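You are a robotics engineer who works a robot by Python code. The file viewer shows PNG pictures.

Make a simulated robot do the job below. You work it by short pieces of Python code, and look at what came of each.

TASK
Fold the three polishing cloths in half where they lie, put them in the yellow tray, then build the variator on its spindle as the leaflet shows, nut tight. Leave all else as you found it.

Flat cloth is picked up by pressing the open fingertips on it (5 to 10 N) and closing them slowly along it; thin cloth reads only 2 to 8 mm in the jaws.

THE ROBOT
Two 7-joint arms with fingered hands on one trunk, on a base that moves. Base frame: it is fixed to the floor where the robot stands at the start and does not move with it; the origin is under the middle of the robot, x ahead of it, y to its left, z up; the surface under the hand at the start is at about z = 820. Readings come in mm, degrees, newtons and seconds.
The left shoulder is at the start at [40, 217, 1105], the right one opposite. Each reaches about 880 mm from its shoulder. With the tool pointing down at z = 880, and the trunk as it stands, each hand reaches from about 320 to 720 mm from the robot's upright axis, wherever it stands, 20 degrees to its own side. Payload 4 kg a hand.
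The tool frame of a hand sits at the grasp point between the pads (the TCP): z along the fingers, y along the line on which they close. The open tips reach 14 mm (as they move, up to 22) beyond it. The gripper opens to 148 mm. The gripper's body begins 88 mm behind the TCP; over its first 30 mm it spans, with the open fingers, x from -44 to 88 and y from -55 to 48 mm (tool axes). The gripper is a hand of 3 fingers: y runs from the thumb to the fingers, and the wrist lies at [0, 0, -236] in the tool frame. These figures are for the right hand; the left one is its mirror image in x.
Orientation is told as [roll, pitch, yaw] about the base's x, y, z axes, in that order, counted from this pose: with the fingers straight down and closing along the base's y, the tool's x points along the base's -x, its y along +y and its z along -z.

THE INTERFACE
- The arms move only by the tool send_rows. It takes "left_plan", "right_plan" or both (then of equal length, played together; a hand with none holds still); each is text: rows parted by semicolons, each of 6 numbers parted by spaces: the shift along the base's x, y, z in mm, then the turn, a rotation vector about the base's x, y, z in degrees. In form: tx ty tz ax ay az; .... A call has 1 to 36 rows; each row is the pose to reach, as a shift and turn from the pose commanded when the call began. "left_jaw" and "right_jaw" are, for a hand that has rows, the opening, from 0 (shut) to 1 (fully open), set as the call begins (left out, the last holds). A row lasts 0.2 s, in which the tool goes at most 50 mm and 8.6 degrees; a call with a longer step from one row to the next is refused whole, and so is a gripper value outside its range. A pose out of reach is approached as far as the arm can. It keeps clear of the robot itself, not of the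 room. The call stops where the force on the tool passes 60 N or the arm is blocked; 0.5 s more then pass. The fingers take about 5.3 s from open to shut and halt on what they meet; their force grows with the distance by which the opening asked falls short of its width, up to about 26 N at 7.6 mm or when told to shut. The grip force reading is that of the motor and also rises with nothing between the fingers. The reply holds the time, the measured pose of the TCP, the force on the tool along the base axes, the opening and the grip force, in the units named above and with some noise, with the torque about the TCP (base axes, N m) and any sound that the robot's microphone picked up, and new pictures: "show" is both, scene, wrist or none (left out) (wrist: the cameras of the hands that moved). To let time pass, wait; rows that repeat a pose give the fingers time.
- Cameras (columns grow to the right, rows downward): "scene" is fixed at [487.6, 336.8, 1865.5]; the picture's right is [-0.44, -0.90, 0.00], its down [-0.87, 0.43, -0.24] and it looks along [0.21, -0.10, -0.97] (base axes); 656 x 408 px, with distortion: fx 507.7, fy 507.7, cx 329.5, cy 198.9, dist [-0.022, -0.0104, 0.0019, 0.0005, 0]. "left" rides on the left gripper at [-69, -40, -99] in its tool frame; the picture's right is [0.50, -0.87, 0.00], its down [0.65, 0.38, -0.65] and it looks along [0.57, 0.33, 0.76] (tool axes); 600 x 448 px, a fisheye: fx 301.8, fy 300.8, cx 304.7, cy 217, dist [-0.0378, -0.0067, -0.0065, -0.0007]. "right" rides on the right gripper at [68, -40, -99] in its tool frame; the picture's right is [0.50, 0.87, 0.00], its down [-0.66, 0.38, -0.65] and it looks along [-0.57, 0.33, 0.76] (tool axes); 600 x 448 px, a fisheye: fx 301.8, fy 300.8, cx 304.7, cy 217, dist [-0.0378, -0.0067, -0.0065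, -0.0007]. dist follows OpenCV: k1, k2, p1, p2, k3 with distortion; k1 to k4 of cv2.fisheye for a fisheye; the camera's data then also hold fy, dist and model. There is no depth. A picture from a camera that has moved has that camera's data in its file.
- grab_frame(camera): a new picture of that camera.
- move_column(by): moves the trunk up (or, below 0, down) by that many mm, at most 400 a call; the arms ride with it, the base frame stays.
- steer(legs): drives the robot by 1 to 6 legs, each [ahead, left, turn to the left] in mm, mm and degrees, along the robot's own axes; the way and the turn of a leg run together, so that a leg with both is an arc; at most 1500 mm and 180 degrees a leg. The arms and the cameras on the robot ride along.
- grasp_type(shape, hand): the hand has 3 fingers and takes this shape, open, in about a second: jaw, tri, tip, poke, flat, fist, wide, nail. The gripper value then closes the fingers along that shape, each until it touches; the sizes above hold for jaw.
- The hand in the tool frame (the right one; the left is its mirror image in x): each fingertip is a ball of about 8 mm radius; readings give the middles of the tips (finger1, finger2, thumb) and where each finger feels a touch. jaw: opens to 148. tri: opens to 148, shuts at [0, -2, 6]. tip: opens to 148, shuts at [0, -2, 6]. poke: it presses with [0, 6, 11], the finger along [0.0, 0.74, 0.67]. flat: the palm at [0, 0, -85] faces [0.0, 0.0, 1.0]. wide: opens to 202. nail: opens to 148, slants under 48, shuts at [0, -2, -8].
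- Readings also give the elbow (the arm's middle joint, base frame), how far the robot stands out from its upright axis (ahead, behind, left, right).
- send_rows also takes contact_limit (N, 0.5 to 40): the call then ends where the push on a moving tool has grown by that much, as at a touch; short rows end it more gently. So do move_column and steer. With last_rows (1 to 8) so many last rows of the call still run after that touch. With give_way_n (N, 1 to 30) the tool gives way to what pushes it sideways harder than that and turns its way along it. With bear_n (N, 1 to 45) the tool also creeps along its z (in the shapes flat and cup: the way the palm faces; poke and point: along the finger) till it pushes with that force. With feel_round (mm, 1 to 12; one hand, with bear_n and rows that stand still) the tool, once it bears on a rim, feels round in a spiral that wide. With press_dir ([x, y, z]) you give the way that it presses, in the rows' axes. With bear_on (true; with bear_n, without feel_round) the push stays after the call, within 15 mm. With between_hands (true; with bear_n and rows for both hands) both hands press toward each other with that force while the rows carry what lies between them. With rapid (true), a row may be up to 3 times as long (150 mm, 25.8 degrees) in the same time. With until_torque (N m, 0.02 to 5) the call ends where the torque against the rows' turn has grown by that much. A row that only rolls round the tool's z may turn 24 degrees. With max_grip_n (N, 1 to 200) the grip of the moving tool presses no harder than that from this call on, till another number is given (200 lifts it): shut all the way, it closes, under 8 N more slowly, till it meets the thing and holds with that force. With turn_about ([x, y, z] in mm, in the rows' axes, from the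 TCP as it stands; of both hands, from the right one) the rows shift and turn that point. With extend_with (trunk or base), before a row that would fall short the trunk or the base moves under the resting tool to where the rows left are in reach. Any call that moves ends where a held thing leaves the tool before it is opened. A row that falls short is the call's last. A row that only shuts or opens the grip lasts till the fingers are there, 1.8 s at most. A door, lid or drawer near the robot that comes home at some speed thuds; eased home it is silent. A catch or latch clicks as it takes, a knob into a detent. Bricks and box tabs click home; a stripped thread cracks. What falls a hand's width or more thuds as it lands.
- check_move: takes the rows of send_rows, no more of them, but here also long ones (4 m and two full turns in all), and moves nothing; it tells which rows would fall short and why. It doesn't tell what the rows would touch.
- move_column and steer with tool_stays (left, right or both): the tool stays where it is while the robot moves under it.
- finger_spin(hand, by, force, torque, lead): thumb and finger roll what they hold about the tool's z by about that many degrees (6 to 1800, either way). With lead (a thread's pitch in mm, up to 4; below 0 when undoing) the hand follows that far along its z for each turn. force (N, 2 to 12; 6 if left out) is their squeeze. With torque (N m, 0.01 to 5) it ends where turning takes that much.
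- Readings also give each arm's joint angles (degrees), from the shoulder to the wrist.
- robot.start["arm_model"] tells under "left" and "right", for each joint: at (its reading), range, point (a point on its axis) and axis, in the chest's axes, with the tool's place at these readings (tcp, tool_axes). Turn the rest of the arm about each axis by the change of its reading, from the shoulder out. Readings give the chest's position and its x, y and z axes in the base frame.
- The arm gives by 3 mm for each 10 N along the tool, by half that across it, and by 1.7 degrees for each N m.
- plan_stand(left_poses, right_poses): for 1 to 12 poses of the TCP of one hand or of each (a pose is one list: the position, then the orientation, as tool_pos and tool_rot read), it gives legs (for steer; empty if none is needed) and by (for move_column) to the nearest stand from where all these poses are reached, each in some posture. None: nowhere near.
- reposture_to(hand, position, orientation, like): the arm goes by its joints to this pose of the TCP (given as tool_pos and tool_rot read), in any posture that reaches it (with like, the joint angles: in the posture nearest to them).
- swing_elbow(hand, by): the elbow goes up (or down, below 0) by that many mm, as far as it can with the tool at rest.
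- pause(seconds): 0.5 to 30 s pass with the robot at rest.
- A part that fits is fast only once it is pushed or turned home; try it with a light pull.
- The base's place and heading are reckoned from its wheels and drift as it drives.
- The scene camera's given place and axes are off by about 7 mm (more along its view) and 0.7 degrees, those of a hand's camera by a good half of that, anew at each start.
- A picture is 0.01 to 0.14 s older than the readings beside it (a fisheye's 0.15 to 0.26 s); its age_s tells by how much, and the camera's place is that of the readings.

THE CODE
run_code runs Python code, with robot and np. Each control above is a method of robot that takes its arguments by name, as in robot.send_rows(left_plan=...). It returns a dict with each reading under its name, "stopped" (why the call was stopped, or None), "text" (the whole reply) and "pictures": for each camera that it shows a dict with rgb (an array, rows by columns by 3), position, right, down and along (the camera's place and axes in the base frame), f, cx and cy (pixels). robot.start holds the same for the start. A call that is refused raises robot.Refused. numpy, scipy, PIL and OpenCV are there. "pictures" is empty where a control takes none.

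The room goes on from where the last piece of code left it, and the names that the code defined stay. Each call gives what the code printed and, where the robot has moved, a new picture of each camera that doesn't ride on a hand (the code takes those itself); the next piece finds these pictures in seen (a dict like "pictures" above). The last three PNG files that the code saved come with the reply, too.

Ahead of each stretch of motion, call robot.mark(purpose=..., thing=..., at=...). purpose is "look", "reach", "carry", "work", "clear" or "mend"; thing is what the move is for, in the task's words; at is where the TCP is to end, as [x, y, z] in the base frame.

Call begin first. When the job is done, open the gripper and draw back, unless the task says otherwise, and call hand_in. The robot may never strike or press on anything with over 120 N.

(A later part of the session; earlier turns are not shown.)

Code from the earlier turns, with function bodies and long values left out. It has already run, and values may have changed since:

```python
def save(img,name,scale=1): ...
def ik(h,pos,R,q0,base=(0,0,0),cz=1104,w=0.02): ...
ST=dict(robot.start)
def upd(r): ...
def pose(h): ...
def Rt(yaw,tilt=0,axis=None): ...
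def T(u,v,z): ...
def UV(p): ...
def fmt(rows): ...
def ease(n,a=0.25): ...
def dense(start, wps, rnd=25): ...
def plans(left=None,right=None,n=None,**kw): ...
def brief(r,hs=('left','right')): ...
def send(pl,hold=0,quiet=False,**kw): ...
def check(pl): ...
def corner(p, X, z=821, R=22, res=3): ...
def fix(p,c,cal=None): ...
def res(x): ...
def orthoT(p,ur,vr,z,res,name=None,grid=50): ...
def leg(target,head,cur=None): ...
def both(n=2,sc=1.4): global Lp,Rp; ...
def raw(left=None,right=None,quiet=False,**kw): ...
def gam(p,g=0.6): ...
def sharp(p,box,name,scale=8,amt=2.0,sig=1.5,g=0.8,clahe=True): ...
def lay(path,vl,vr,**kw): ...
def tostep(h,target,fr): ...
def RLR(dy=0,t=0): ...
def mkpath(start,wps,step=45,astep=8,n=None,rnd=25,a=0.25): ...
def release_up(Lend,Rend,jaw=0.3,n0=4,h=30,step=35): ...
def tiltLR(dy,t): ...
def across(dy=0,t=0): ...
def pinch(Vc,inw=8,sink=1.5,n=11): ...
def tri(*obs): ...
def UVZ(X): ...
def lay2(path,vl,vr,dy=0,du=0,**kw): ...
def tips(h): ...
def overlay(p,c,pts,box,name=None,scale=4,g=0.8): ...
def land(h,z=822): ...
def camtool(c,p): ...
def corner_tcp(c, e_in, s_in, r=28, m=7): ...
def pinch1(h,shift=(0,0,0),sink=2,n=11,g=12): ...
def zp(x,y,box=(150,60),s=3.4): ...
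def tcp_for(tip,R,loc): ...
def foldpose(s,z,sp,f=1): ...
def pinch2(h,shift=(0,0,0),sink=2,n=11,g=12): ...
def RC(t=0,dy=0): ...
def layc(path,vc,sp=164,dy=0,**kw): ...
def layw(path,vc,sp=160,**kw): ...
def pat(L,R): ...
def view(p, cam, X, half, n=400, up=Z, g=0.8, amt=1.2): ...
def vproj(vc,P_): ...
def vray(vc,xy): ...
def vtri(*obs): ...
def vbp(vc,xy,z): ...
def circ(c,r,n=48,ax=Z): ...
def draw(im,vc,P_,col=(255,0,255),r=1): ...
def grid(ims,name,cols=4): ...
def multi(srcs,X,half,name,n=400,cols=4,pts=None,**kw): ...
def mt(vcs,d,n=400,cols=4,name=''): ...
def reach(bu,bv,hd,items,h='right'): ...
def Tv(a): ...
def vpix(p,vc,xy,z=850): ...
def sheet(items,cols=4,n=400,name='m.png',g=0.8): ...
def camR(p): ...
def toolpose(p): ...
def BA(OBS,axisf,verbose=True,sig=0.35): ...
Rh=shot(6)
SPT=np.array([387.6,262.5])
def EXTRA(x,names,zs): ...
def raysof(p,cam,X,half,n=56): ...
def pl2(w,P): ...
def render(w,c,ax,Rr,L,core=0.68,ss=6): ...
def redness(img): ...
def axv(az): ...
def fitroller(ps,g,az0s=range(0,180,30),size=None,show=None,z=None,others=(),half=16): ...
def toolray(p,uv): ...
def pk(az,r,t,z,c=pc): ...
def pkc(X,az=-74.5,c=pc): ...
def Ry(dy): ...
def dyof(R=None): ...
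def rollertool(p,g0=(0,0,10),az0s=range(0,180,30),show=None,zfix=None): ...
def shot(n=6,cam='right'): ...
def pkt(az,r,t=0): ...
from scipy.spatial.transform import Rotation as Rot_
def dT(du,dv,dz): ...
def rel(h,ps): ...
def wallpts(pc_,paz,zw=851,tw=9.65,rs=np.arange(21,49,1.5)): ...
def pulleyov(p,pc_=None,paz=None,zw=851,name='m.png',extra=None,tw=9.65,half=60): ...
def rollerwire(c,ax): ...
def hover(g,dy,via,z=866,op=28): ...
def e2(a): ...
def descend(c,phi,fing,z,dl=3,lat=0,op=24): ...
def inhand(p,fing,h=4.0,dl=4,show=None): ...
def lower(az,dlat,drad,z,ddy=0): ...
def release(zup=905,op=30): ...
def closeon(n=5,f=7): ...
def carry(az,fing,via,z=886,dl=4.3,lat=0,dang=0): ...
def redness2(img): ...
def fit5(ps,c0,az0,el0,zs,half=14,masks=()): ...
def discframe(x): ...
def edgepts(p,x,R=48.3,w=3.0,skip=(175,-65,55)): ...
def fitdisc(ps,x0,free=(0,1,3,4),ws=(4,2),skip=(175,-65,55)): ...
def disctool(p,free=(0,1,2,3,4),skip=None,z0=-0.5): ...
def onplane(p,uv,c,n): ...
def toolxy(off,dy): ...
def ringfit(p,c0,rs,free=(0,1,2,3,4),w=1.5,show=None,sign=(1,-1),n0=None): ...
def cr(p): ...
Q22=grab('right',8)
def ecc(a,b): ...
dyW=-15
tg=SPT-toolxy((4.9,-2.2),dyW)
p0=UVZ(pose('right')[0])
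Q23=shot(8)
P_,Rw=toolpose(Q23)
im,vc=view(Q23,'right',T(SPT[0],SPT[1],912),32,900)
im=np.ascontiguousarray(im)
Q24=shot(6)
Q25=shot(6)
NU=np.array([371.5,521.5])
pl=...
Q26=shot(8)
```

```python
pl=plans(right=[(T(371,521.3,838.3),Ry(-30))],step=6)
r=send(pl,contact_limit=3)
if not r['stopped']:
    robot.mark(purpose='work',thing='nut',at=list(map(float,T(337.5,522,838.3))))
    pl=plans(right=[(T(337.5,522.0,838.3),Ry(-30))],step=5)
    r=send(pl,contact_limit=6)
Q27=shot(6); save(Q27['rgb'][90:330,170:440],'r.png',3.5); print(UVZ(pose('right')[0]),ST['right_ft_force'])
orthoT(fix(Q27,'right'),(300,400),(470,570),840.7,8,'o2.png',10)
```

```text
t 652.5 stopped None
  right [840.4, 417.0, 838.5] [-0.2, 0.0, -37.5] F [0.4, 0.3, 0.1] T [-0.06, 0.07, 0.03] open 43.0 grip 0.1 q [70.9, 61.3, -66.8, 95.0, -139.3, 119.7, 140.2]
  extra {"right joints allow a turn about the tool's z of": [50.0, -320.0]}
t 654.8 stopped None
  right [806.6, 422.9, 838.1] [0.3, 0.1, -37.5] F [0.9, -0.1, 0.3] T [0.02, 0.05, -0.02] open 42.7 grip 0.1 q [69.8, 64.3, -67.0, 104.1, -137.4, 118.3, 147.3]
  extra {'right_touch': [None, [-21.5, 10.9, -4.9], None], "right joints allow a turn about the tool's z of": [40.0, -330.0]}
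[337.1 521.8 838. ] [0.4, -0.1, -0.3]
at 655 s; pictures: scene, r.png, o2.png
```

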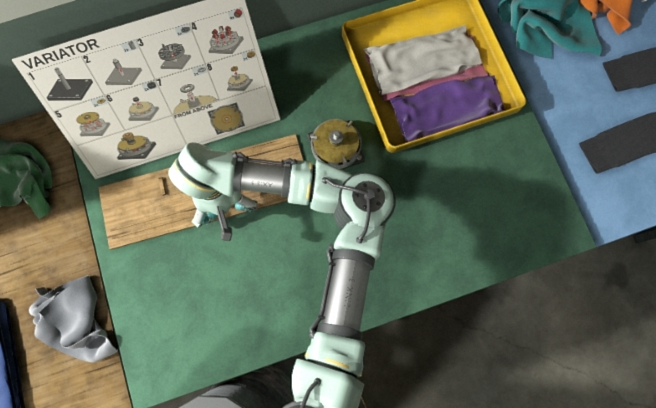

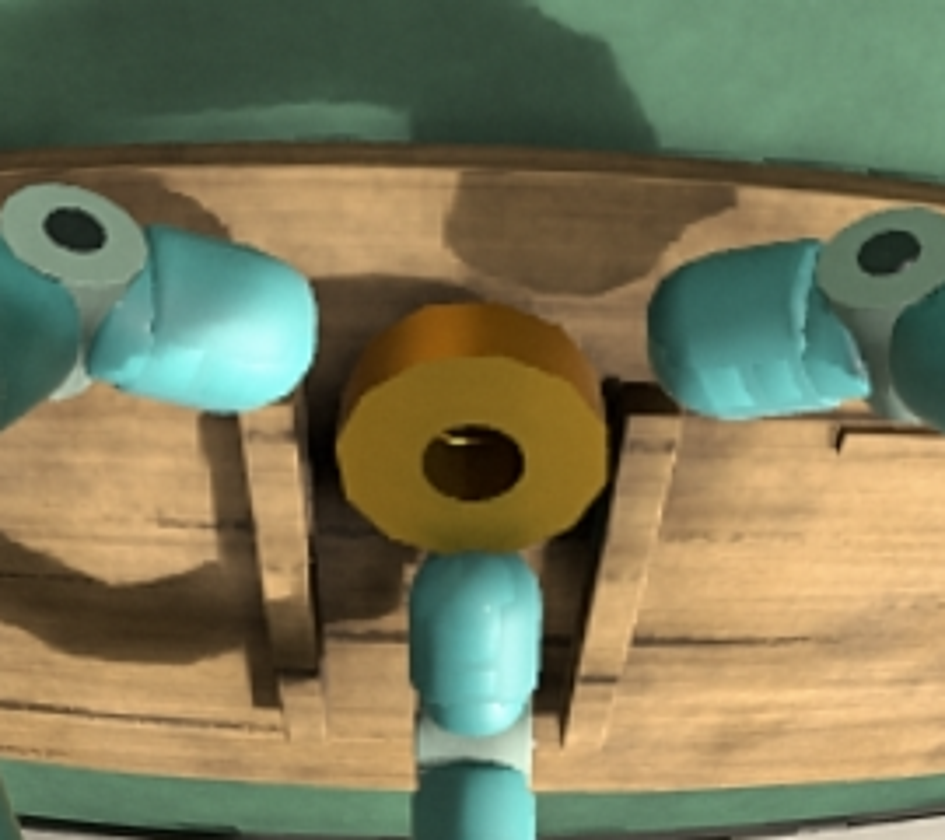

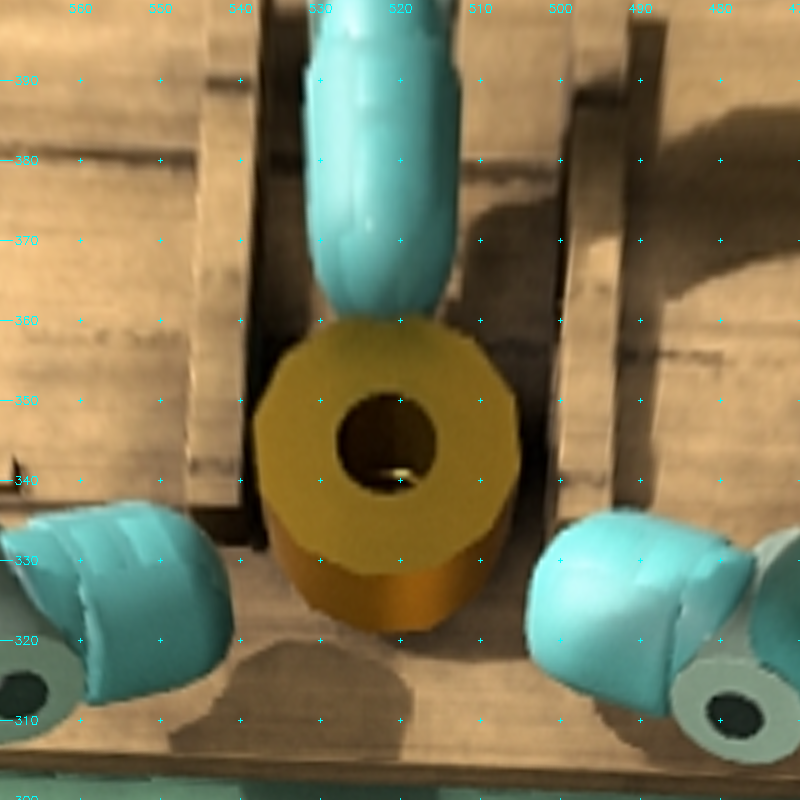

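```python
robot.mark(purpose='reach',thing='nut',at=list(map(float,T(343.5,521.7,829))))
pl=plans(right=[(T(342.5,521.7,837),Ry(-30)),(T(343.5,521.7,829.2),Ry(-30))],step=4)
r=send(pl,contact_limit=3)
if pose('right')[0][2]<831:
    r=raw(right=[(0,0,0)]*3,right_jaw=0,max_grip_n=12); print(r['right_fingertips'])
    robot.mark(purpose='carry',thing='nut',at=list(map(float,T(SPT[0],SPT[1],911))))
    r=raw(right=[(0,0,z) for z in (3,9,18)])
Q28=shot(8); save(Q28['rgb'][110:330,170:440],'r.png',3.5); print(UVZ(pose('right')[0]),ST['right_ft_force'],ST['right_touch'],ST['right_fingertips'])
sharp(Rh,(280,250,335,335),'s.png',scale=11,amt=1.5,sig=1.2,g=1.0,clahe=False)
```

```text
t 656.5 stopped None
  right [813.0, 422.0, 829.4] [-0.3, 0.1, -37.0] F [0.2, -0.4, 0.5] T [0.05, 0.03, -0.02] open 43.3 grip 0.0 q [69.4, 63.4, -67.6, 101.9, -137.7, 117.7, 145.9]
  extra {"right joints allow a turn about the tool's z of": [40.0, -330.0]}
t 658.0 stopped None
  right [813.2, 422.1, 829.1] [-0.2, 0.1, -37.0] F [0.0, 0.0, 0.3] T [-0.02, 0.02, -0.02] open 30.8 grip 12.0 q [69.3, 63.4, -67.6, 101.9, -137.7, 117.6, 145.9]
  extra {'left_mean force': [2.3, 4.11, 2.29], 'right_mean force': [-0.18, -0.13, 0.36], 'right_touch': [[13.8, 7.9, -10.1], [-15.4, 7.9, -9.7], [0.0, -16.5, -10.0]], "right joints allow a turn about the tool's z of": [40.0, -330.0]}
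[[19.6, 10.1, -10.7], [-18.6, 10.1, -9.6], [0.2, -22.8, -9.5]]
t 659.1 stopped None
  right [813.2, 421.9, 847.4] [-0.2, 0.1, -37.0] F [-0.5, 0.0, -1.1] T [-0.02, -0.05, -0.02] open 30.7 grip 11.8 q [72.0, 63.6, -67.9, 102.2, -137.7, 120.3, 144.7]
  extra {'right_touch': [[14.5, 8.0, -9.6], [-14.5, 7.9, -10.0], [-0.2, -17.6, -9.0]], "right joints allow a turn about the tool's z of": [40.0, -330.0]}
[344.  521.7 847.4] [-0.1, 0.1, -1.2] [[14.0, 7.6, -8.9], [-15.2, 8.0, -10.4], [-0.5, -17.4, -8.5]] [[18.7, 10.9, -8.8], [-18.7, 11.4, -9.6], [0.2, -22.8, -9.5]]
at 660 s; pictures: scene, r.png, s.png
```

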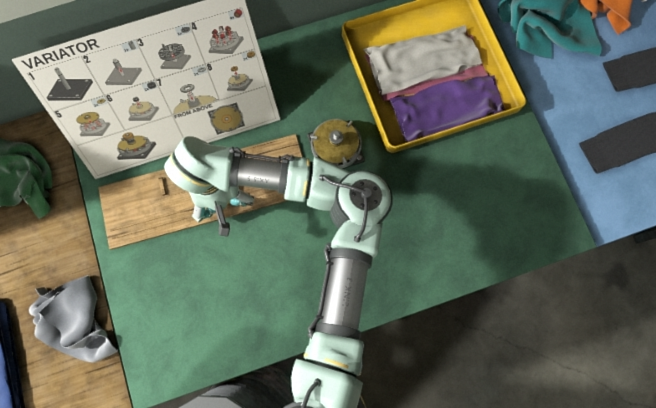

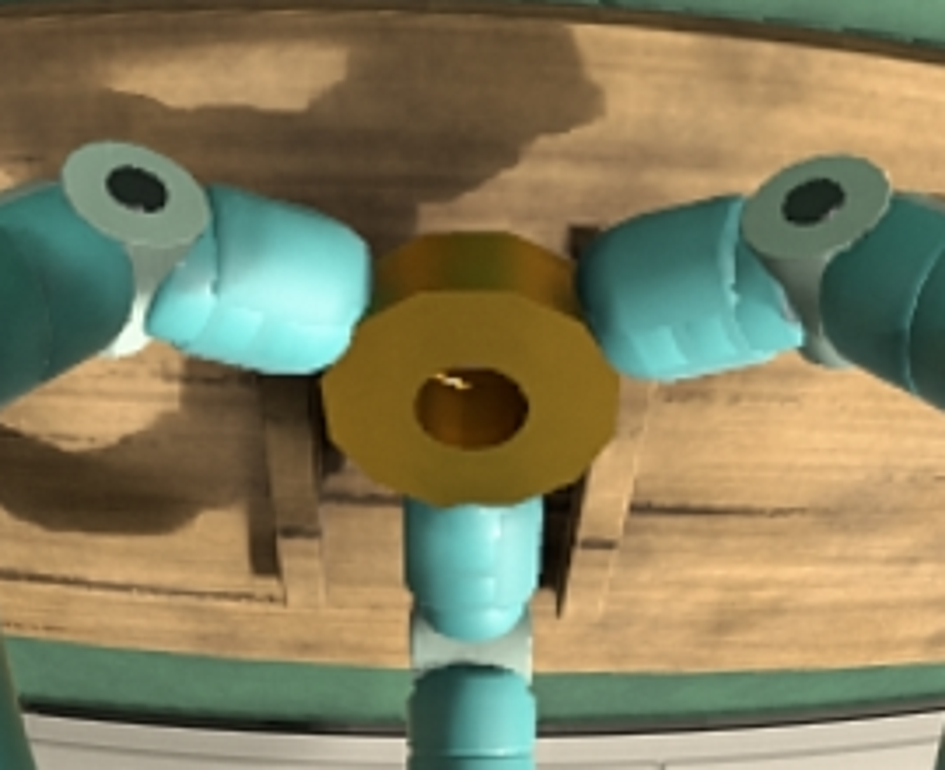

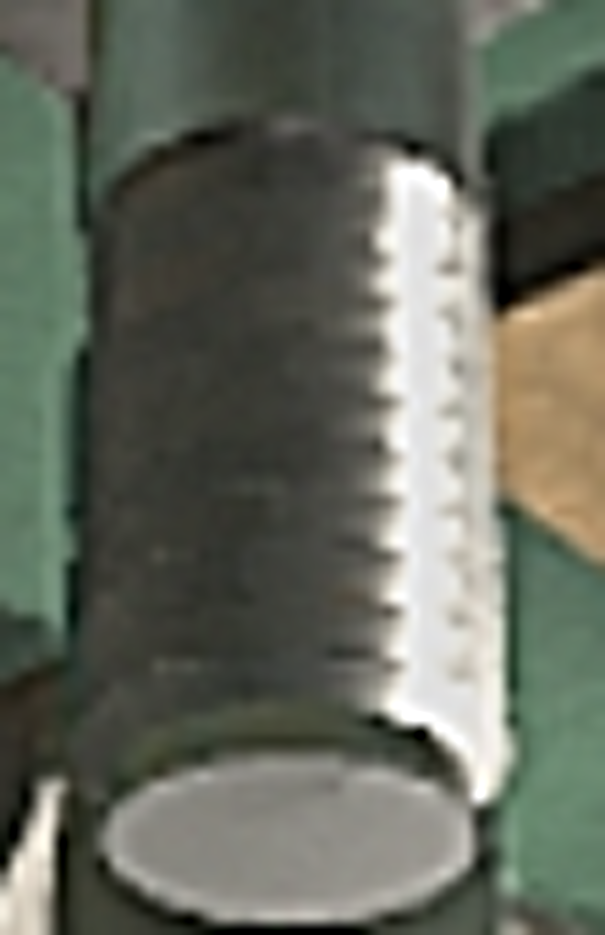

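```python
P_,Rw=toolpose(Q28); sh=[]
im,vc=view(Q28,'right',P_+Rw@np.array([0,0,-11.5]),22,600); X=vbp(vc,(300,300),850)
C=np.array(fix(Q28,'right')['position']); 
for zt in (-13,-12,-11):
    X=onplane(Q28,((471.5+0.5)/3.5-0.5+170,(407+0.5)/3.5-0.5+110),P_+Rw@np.array([0,0,zt]),Rw[:,2]); print(zt,np.round(Rw.T@(X-P_),2))
dyN=212; tg=SPT-toolxy((0.0,-0.4),dyN)
pl=plans(right=[(T(346,515,875),Ry(-20)),(T(362,440,905),Ry(55)),(T(378,350,924),Ry(135)),(T(tg[0],tg[1]+8,927),Ry(205)),(T(tg[0],tg[1],926),Ry(dyN))],step=24)
print(len(pl['right'])); c_=check(pl)
```

```text
-13 [ -0.1   -0.56 -13.  ]
-12 [ -0.88  -0.09 -12.  ]
-11 [ -1.67   0.38 -11.  ]
38
Traceback (most recent call last):
  File "code274", line 8, in <module>
    print(len(pl['right'])); c_=check(pl)
                                ~~~~~^^^^
  File "code6", line 71, in check
    r=robot.check_move(**{h+'_plan':fmt(rel(h,ps)) for h,ps in pl.items()}); print(r['text']); return r
Refused: the rows must be a list of 1 to 36 entries
at 660 s; pictures: none, as the robot has not moved
```

```python
def rel(h,ps):
    P0,R0=pose(h); out=[]; prev=np.zeros(3)
    for p,R in ps:
        v=np.degrees(Rot_.from_matrix(R@R0.T).as_rotvec()); n_=np.linalg.norm(v)
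        if n_>1e-6:
            v2=v/n_*(n_-360)
            if np.linalg.norm(v2-prev)<np.linalg.norm(v-prev): v=v2
        prev=v; out.append(np.concatenate([np.asarray(p)-P0,v]))
    return out
dyN=205; tg=SPT-toolxy((0.0,-0.5),dyN)
p0=UVZ(pose('right')[0]); N=31; rows=[]
for i in range(1,N+1):
    s=i/N; a=np.interp(i,[0,1,2,N-2,N-1,N],[0,4,11.5,235-11.5,235-4,235]); h=s*s*(3-2*s)
    z=p0[2]+(926-p0[2])*(1-(1-min(1,s/0.55))**2)
    uv=p0[:2]+(tg-p0[:2])*h
    rows.append((T(uv[0],uv[1],z),Ry(-30+a)))
pl={'right':rows}; c_=check(pl); print(np.round(np.array(rel('right',rows))[::3],1))
```

```text
every row is in reach
right fingertips at the last pose, as now bent (base frame): [[845.0, 155.0, 935.0], [809.0, 143.0, 936.0], [817.0, 180.0, 935.0]]
[[ 0.000e+00 -8.000e-01  8.900e+00  1.000e-01 -2.000e-01  3.700e+00]
 [ 5.000e-01 -1.200e+01  3.260e+01  1.000e-01 -2.000e-01  2.690e+01]
 [ 1.300e+00 -3.420e+01  5.130e+01  2.000e-01 -1.000e-01  5.050e+01]
 [ 2.600e+00 -6.450e+01  6.520e+01  2.000e-01 -1.000e-01  7.400e+01]
 [ 4.000e+00 -1.000e+02  7.420e+01  2.000e-01 -1.000e-01  9.760e+01]
 [ 5.500e+00 -1.379e+02  7.830e+01  3.000e-01 -0.000e+00  1.211e+02]
 [ 7.000e+00 -1.754e+02  7.860e+01  3.000e-01  0.000e+00  1.447e+02]
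 [ 8.300e+00 -2.095e+02  7.860e+01  3.000e-01  1.000e-01  1.682e+02]
 [ 9.400e+00 -2.374e+02  7.860e+01  3.000e-01  2.000e-01  1.918e+02]
 [ 1.020e+01 -2.562e+02  7.860e+01  3.000e-01  3.000e-01  2.153e+02]
 [ 1.040e+01 -2.631e+02  7.860e+01  3.000e-01  4.000e-01  2.347e+02]]
at 660 s; pictures: scene
```

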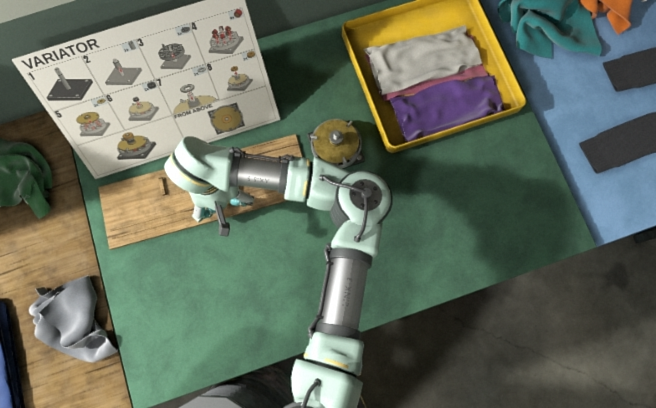

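```python
r=send(pl)
Q29=shot(8); print(UVZ(pose('right')[0]),tg,dyof())
P_,Rw=toolpose(Q29)
im,vc=view(Q29,'right',T(SPT[0],SPT[1],915),36,900); im=np.ascontiguousarray(im)
draw(im,vc,circ(T(SPT[0],SPT[1],907.5),5)); draw(im,vc,circ(T(SPT[0],SPT[1],888.7),14)); draw(im,vc,circ(T(SPT[0],SPT[1],888.7),6))
draw(im,vc,circ(T(SPT[0],SPT[1],864.5),48.5,120))
for R in (16.3,6.2): draw(im,vc,circ(P_+Rw@np.array([0,-0.5,-13]),R),(0,255,255))
save(im,'m.png'); save(Q29['rgb'],'r.png',1.4)
```

```text
t 667.0 stopped None
  right [823.9, 159.0, 925.7] [0.1, -0.3, -162.7] F [-6.0, -1.5, 2.2] T [0.16, -0.94, 0.03] open 30.1 grip 11.7 q [104.4, 84.4, -94.2, 78.2, -134.7, 124.9, -135.4]
  extra {'right_touch': [[14.0, 8.5, -9.1], [-13.9, 8.4, -8.4], [0.2, -16.1, -10.4]], "right joints allow a turn about the tool's z of": [310.0, -40.0]}
[387.6 262.6 925.7] [387.81130913 262.04684611] 204.600349065496
at 667 s; pictures: scene, m.png, r.png
```

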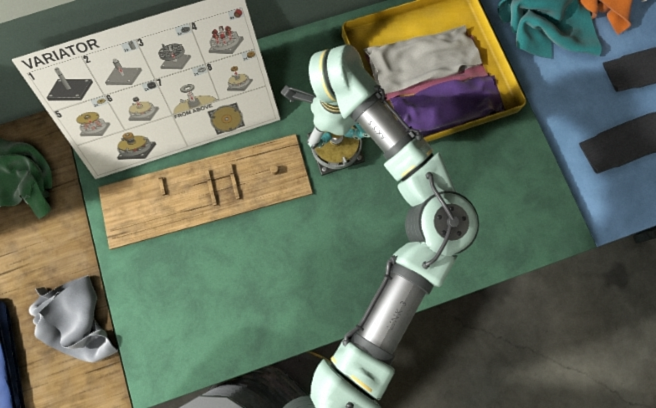

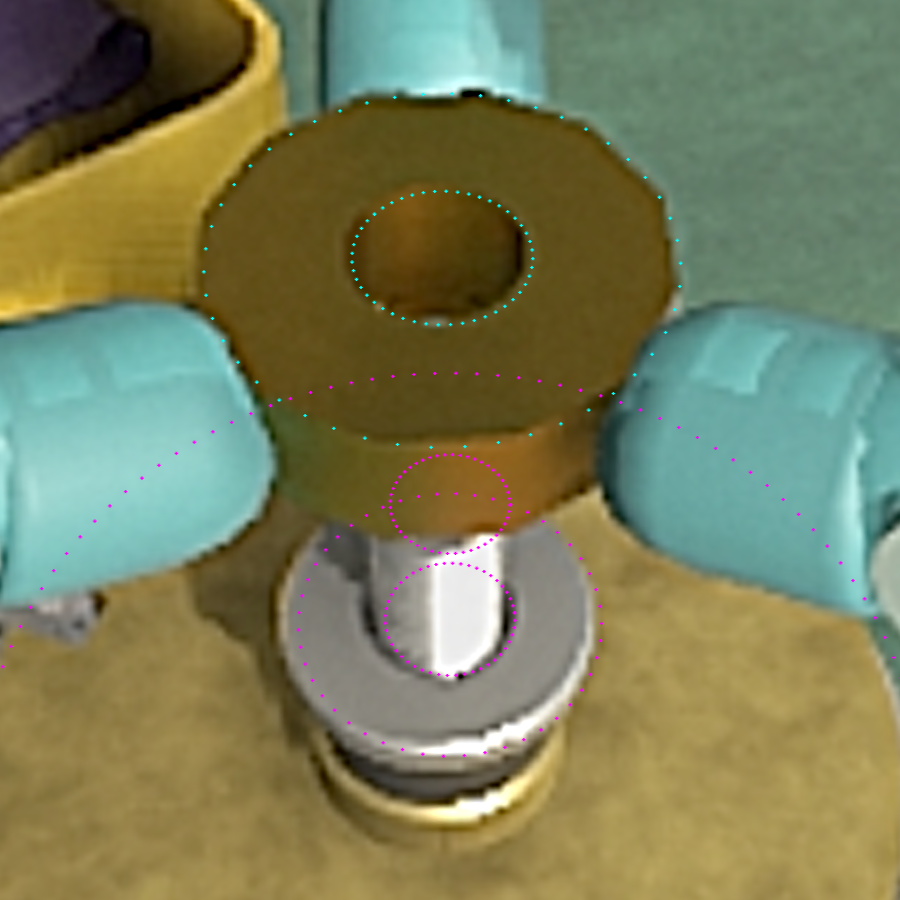

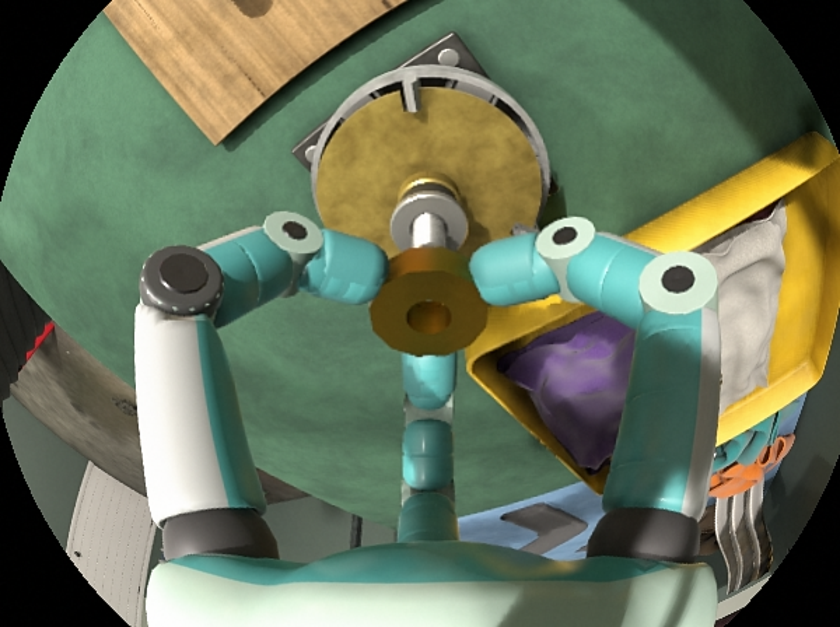

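```python
print(ST['right_ft_force'],ST['right_mean force']); F0=np.array(ST['right_mean force'])
r=raw(right=[(0,0,-z) for z in (5,10,13,15,16.5,18,19.5,21,22.5,24)],contact_limit=3.5)
Q30=shot(6); print(UVZ(pose('right')[0]),np.array(ST['right_mean force'])-F0,ST['right_touch'])
save(Q30['rgb'][110:330,170:440],'r.png',3.5)
```

```text
[-5.8, -1.2, 2.4] [-5.68, -1.29, 2.29]
t 670.0 stopped None
  right [823.7, 159.1, 901.6] [0.1, -0.3, -162.7] F [-0.1, -0.4, -0.7] T [0.05, -0.01, 0.02] open 30.1 grip 11.9 q [100.7, 85.0, -94.4, 79.0, -130.6, 118.7, -131.5]
  extra {'right_touch': [[13.9, 8.4, -9.0], [-13.2, 9.5, -9.1], [-0.1, -15.9, -9.6]], "right joints allow a turn about the tool's z of": [300.0, -40.0]}
[387.8 262.5 901.6] [ 5.61  0.6  -2.86] [[14.0, 9.6, -8.7], [-13.9, 9.7, -8.6], [0.4, -16.9, -10.0]]
at 670 s; pictures: scene, r.png
```

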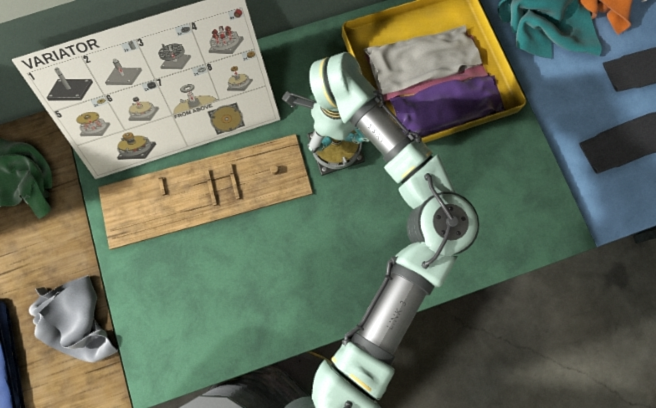

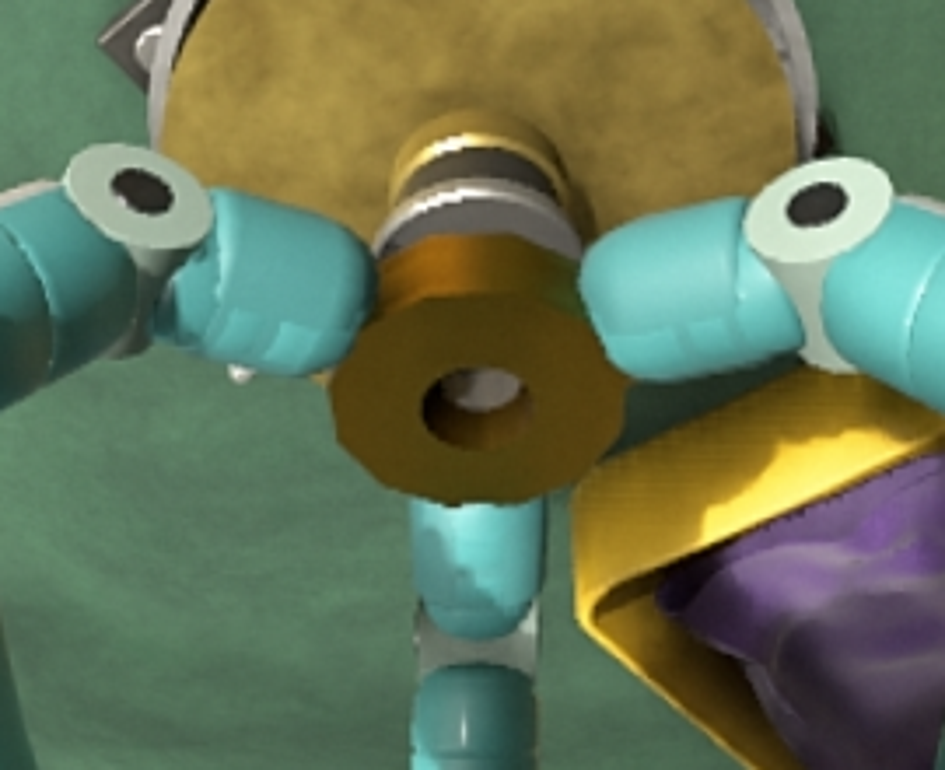

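```python
F0=np.array(ST['right_mean force'])
r=raw(right=[(0,0,-z) for z in (1.5,3,4.5,6,7.5,9,10.5,12)],contact_limit=3.5)
Q31=shot(6); print(UVZ(pose('right')[0]),np.array(ST['right_mean force'])-F0,ST['right_touch'],ST['right_ft_torque'])
save(Q31['rgb'][110:330,170:440],'r.png',3.5)
```

```text
t 671.8 stopped stopped in row 4 (right hand): the force on the tool changed by as much as was asked; the commanded pose now lies on the row's line, as far along as the tool got
  right [823.5, 159.0, 899.9] [0.1, -0.3, -162.7] F [-0.4, -0.7, 0.8] T [0.05, 0.04, 0.01] open 30.2 grip 12.3 q [100.3, 85.1, -94.4, 78.9, -130.3, 118.3, -131.3]
  extra {'right_touch': [[13.3, 9.1, -9.0], [-14.1, 9.4, -8.8], [0.3, -15.7, -9.9]], "right joints allow a turn about the tool's z of": [300.0, -40.0], 'stopped in row 4 (right hand)': "the force on the tool changed by as much as was asked; the commanded pose now lies on the row's line, as far along as the tool got"}
[387.5 262.3 899.9] [ 0.28 -0.11  0.9 ] [[14.0, 8.7, -8.9], [-13.8, 9.0, -9.2], [-0.2, -15.7, -10.0]] [0.0, 0.06, 0.01]
at 672 s; pictures: scene, r.png
```

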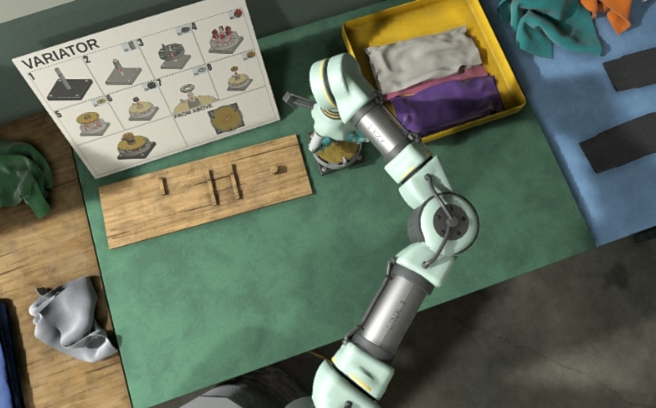

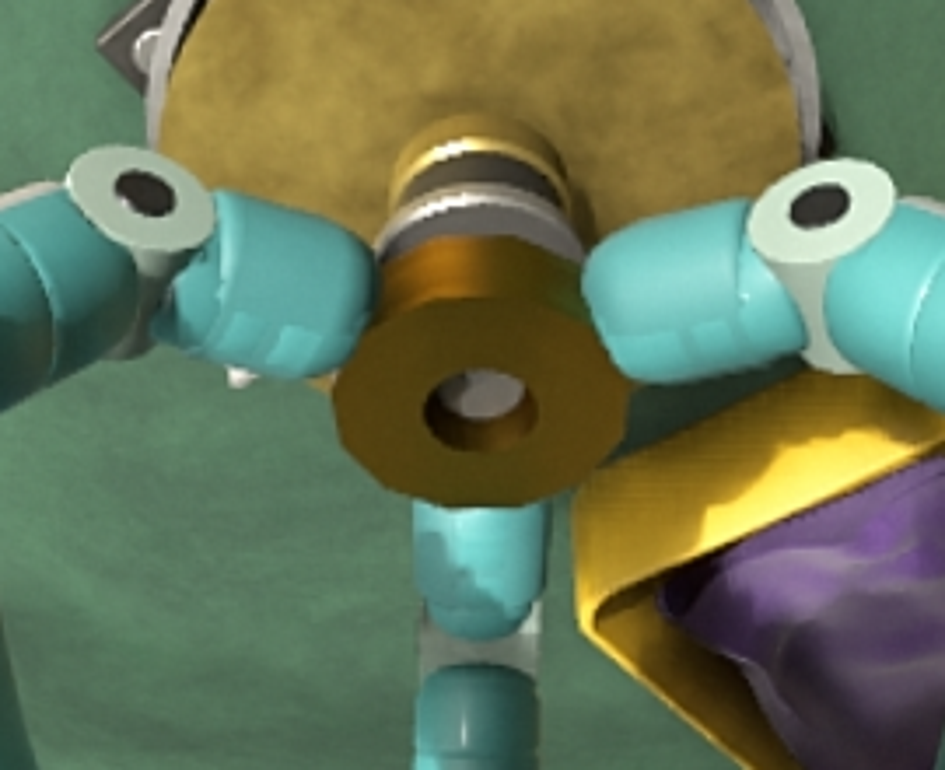

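```python
robot.mark(purpose='work',thing='nut',at=list(map(float,T(SPT[0],SPT[1],892))))
t0=ST['clock']
r=robot.finger_spin(hand='right',by=290,force=8,torque=0.3,lead=1.75); upd(r)
print([ (k,v) for k,v in r.items() if k not in('text','pictures') and not k.startswith('left') and not k.startswith('chest')])
Q32=shot(6); print(UVZ(pose('right')[0]),dyof()); save(Q32['rgb'][110:330,170:440],'r.png',3.5)
```

```text
[('stopped', None), ('clock', 687.6), ('right_tool_pos', [823.1, 159.2, 899.0]), ('right_tool_rot', [0.6, 0.2, 87.7]), ('right_ft_force', [1.6, 0.7, -1.3]), ('right_mean force', [0.99, 0.83, -2.09]), ('right_ft_torque', [-0.11, 0.23, -0.01]), ('right_opening', 39.9), ('right_grip_force', 0.1), ('right_shape', 'nail'), ('right_fingertips', [[24.6, 14.0, -8.1], [-24.1, 14.2, -8.4], [-0.4, -28.6, -7.6]]), ('right_joint angles', [81.6, 84.7, -73.3, 78.7, -134.5, 121.9, -23.8]), ('right_elbow', [549.0, 113.0, 1100.0]), ('trunk travel left (down, up)', [-271.0, 235.0]), ('robot x, y, heading', [235.6, 610.7, 22.1]), ('stands out', [450.0, 280.0, 560.0, 750.0]), ('fingers rolled', 290.0), ('strokes', 3)]
[387.1 262.4 898.9] 94.99790553258987
at 688 s; pictures: scene, r.png
```

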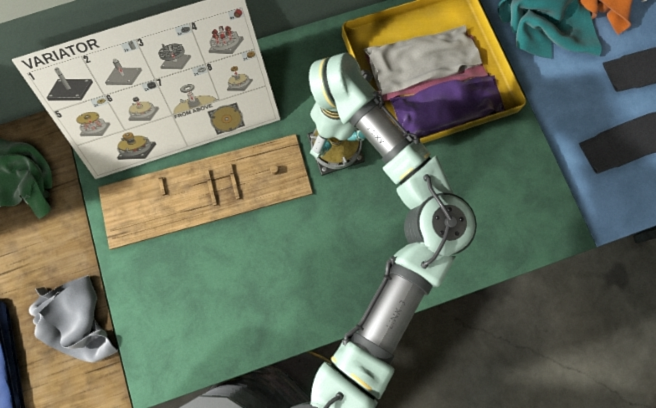

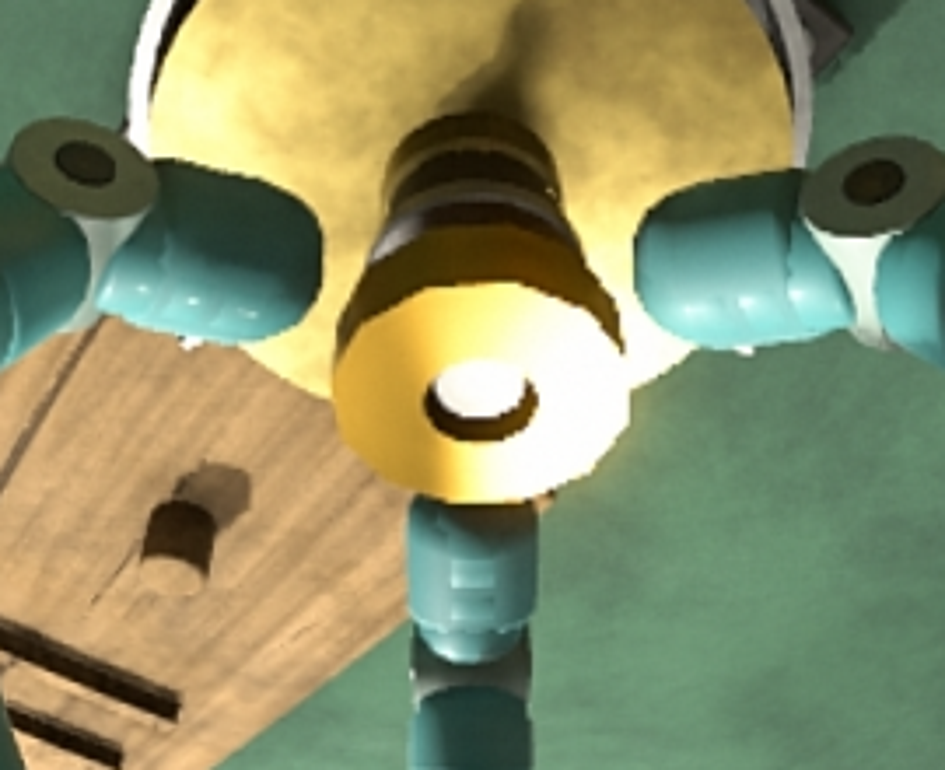

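```python
r=robot.finger_spin(hand='right',by=1800,force=8,torque=0.3,lead=1.75); upd(r)
print([ (k,v) for k,v in r.items() if k not in('text','pictures') and not k.startswith('left') and not k.startswith('chest')])
Q33=shot(6); print(UVZ(pose('right')[0]),dyof()); save(Q33['rgb'][70:330,170:440],'r.png',3.5)
```

```text
[('stopped', 'the twist at the wrist rose to the torque asked for'), ('clock', 765.4), ('right_tool_pos', [823.6, 158.6, 890.4]), ('right_tool_rot', [-0.8, 0.7, -70.8]), ('right_ft_force', [6.4, 2.4, -3.7]), ('right_mean force', [6.57, 1.73, -3.6]), ('right_ft_torque', [-0.27, 1.01, -0.06]), ('right_opening', 39.8), ('right_grip_force', 0.1), ('right_shape', 'nail'), ('right_fingertips', [[25.0, 13.3, -7.7], [-24.1, 13.4, -8.3], [0.0, -28.0, -8.4]]), ('right_joint angles', [50.3, 82.1, -37.4, 77.8, -143.3, 128.5, 129.5]), ('right_elbow', [552.0, 117.0, 1076.0]), ('trunk travel left (down, up)', [-271.0, 235.0]), ('robot x, y, heading', [235.6, 610.7, 22.1]), ('stands out', [440.0, 280.0, 560.0, 710.0]), ('fingers rolled', 1232.0), ('strokes', 10)]
[387.8 261.9 890.4] -63.490225764239156
at 766 s; pictures: scene, r.png
```

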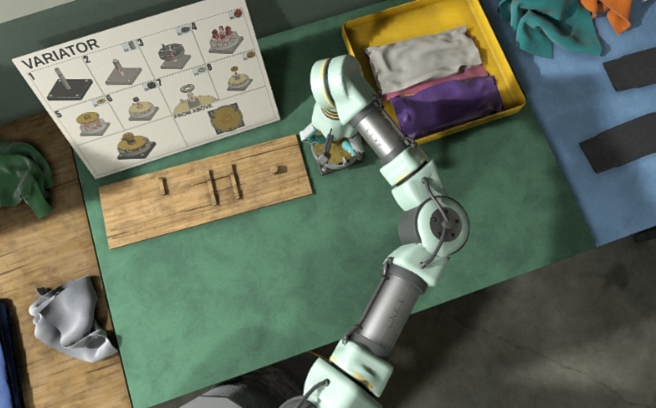

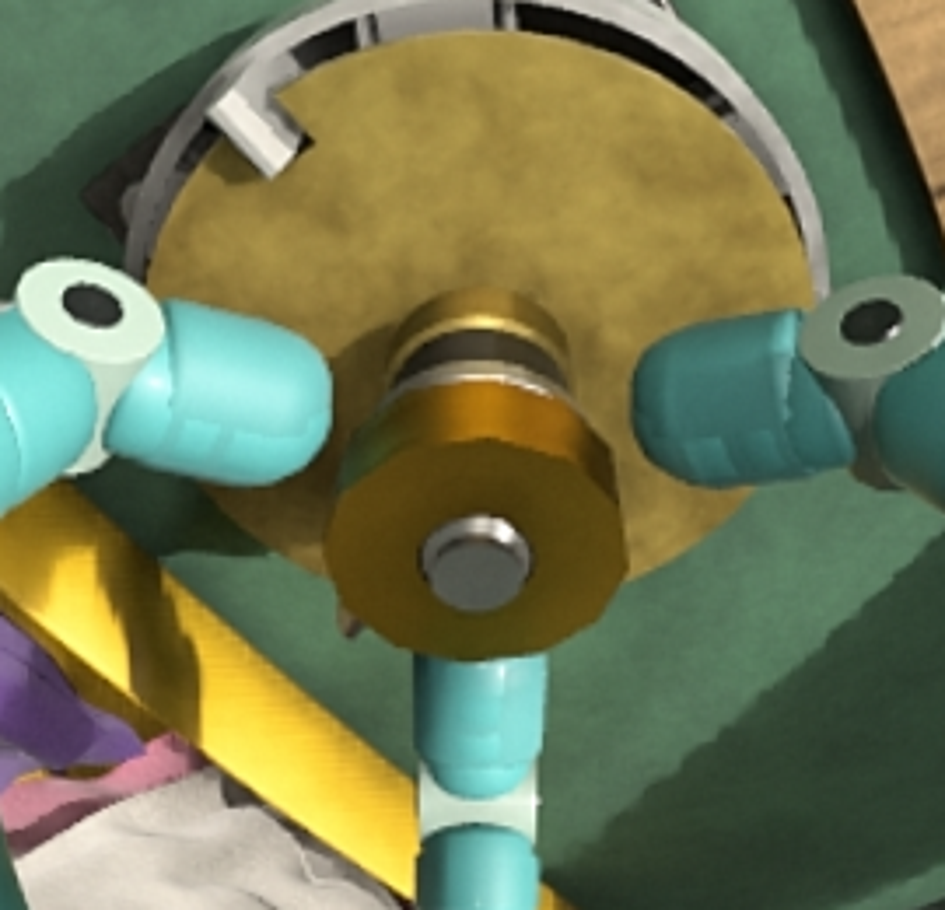

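```python
def profile(p,name,zs):
    im,vc=view(p,'right',T(SPT[0],SPT[1],892),30,1000,amt=1.0,g=0.7); im=np.ascontiguousarray(im)
    C=np.array(fix(p,'right')['position']); a=C-T(SPT[0],SPT[1],C[2]); a/=np.linalg.norm(a)
    for (R,z),col in zip(zs,[(255,0,255),(0,255,255),(0,255,0),(255,255,0),(255,0,0),(255,255,255),(255,0,255),(0,255,255)]):
        P=circ(T(SPT[0],SPT[1],z),R,90); P=P[(P-T(SPT[0],SPT[1],z))@a>(-99 if R<7 else 0.3*R)]; draw(im,vc,P,col,1)
    save(im,name); return vc
zs=[(5,907.5),(6.2,905.3),(16.3,905.3),(16.3,889.3),(14,888.7),(14,885.7),(11.2,873.7),(13,864.7)]
profile(Q33,'m.png',zs); profile(Q25,'o1.png',zs)
```

```text
at 766 s; pictures: m.png, o1.png
```

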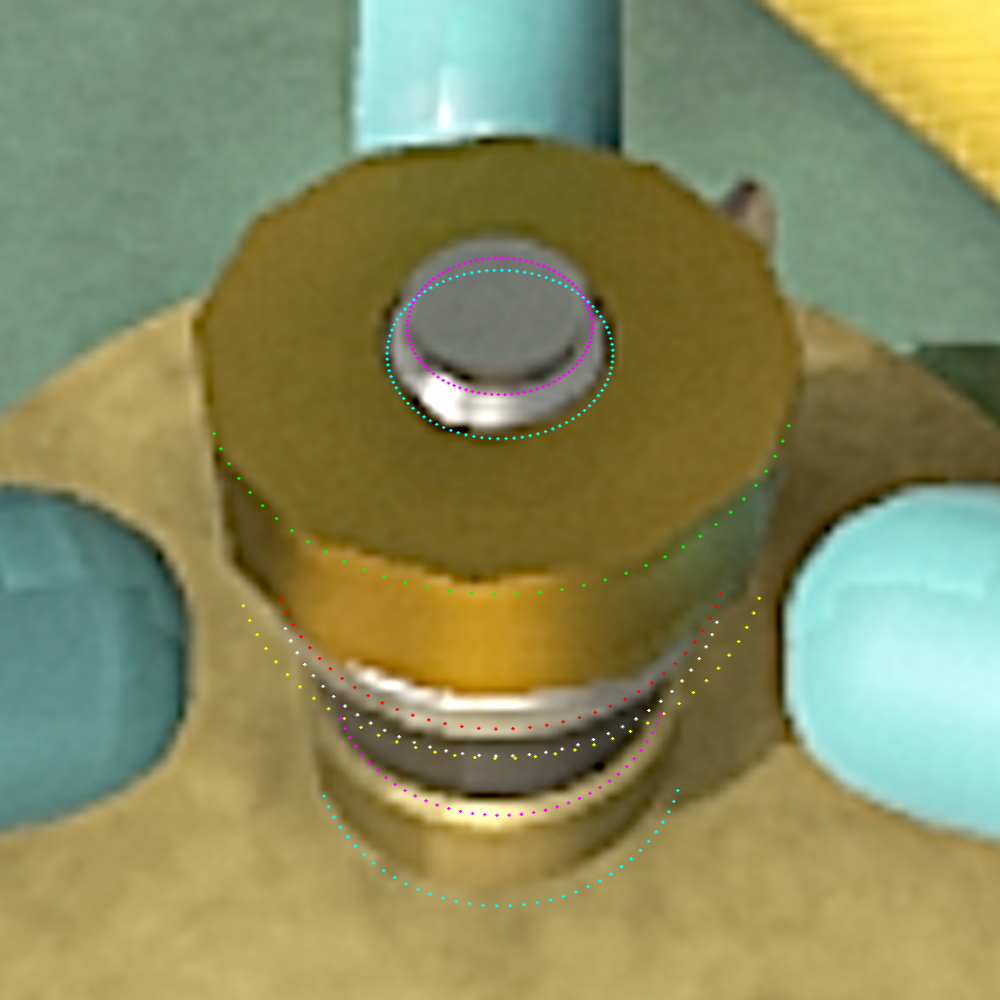

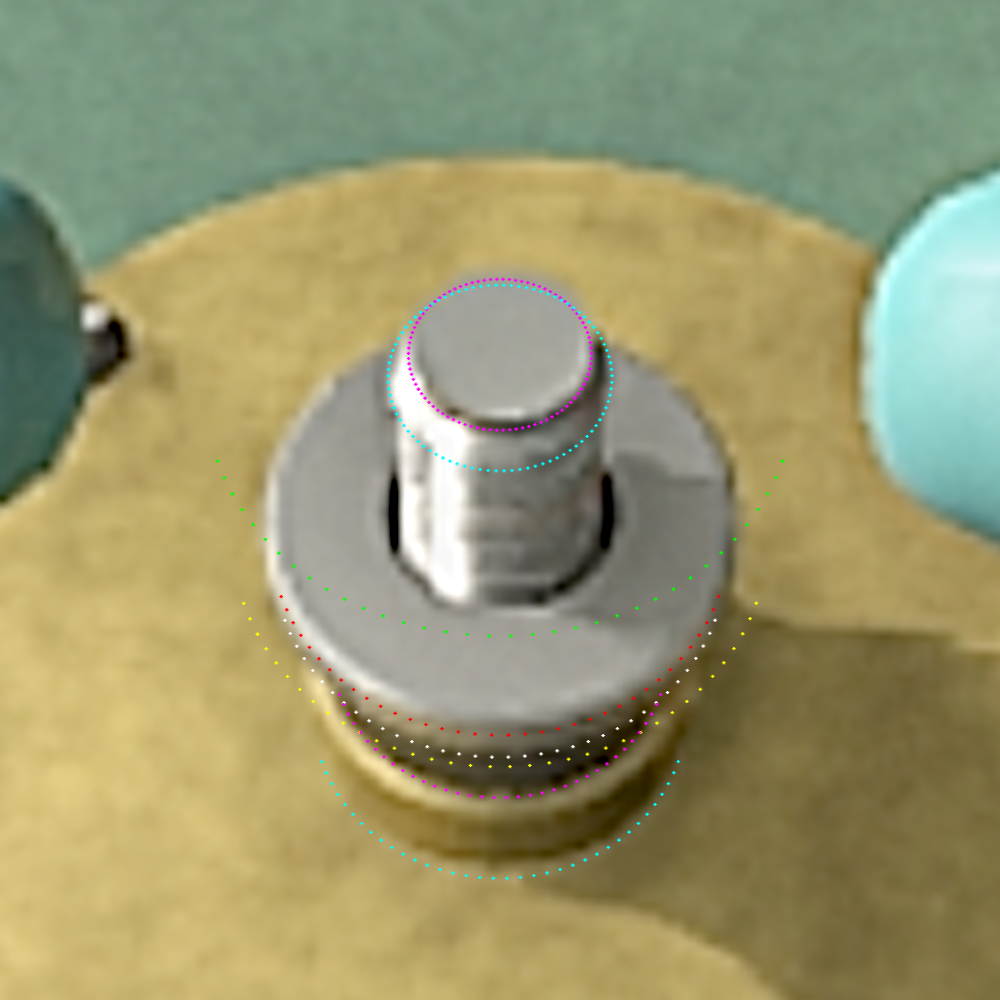

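```python
pl=plans(right=[(T(387.4,262.6,893.3),Ry(37.5))],step=10)
r=send(pl)
r=raw(right=[(0,0,0)]*2,right_jaw=0,max_grip_n=26); print(r['right_fingertips'])
Q34=shot(6); T0=np.array(ST['right_ft_torque']); print(UVZ(pose('right')[0]),dyof(),T0,ST['right_grip_force'])
r=raw(right=[(0,0,0,0,0,-a) for a in np.arange(3,91,3)],until_torque=0.6)
Q35=shot(6); print(UVZ(pose('right')[0]),dyof(),ST['right_ft_torque'],ST['right_touch'],ST['right_grip_force'])
save(np.hstack([Q34['rgb'][70:300,200:410],Q35['rgb'][70:300,200:410]]),'r.png',3.7)
```

```text
t 769.6 stopped None
  right [823.4, 159.0, 892.7] [0.2, 0.2, 30.2] F [3.4, 1.8, -1.9] T [-0.24, 0.53, 0.0] open 40.0 grip 0.0 q [58.6, 83.8, -47.9, 79.0, -138.7, 124.4, 31.9]
  extra {"right joints allow a turn about the tool's z of": [150.0, -200.0]}
t 771.0 stopped None
  right [823.3, 159.2, 892.1] [0.2, 0.2, 30.1] F [2.1, 1.8, -2.0] T [-0.14, 0.54, -0.01] open 28.8 grip 18.1 q [58.4, 83.9, -47.9, 79.1, -138.6, 124.2, 32.2]
  extra {'left_mean force': [2.63, 4.32, 2.36], 'right_mean force': [2.79, 1.6, -1.98], 'right_touch': [[13.5, 8.5, -9.2], [-14.0, 7.7, -9.2], [0.5, -17.0, -8.3]], "right joints allow a turn about the tool's z of": [150.0, -200.0]}
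[[19.0, 11.6, -9.2], [-17.9, 9.4, -9.3], [0.7, -22.1, -10.2]]
[387.4 262.5 892.2] 37.399650934504066 [-0.13  0.49 -0.02] 17.8
t 775.3 stopped stopped in row 10 (right hand): the torque grew by the amount asked; the commanded pose is now the measured one
  right [823.8, 159.1, 892.0] [0.0, 0.1, 5.0] F [1.0, -0.7, -0.6] T [-0.09, 0.08, 0.61] open 28.0 grip 25.9 q [56.1, 83.7, -45.2, 79.3, -139.2, 124.5, 57.2]
  extra {'right_touch': [[14.8, 8.3, -8.9], [-13.7, 8.2, -8.4], [1.1, -17.0, -8.6]], "right joints allow a turn about the tool's z of": [130.0, -230.0], 'stopped in row 10 (right hand)': 'the torque grew by the amount asked; the commanded pose is now the measured one'}
[387.8 262.4 891.9] 12.399999999999991 [-0.02, 0.14, 0.63] [[15.4, 8.9, -9.1], [-14.7, 7.7, -9.9], [1.5, -17.4, -8.6]] 26.0
at 776 s; pictures: scene, r.png
```

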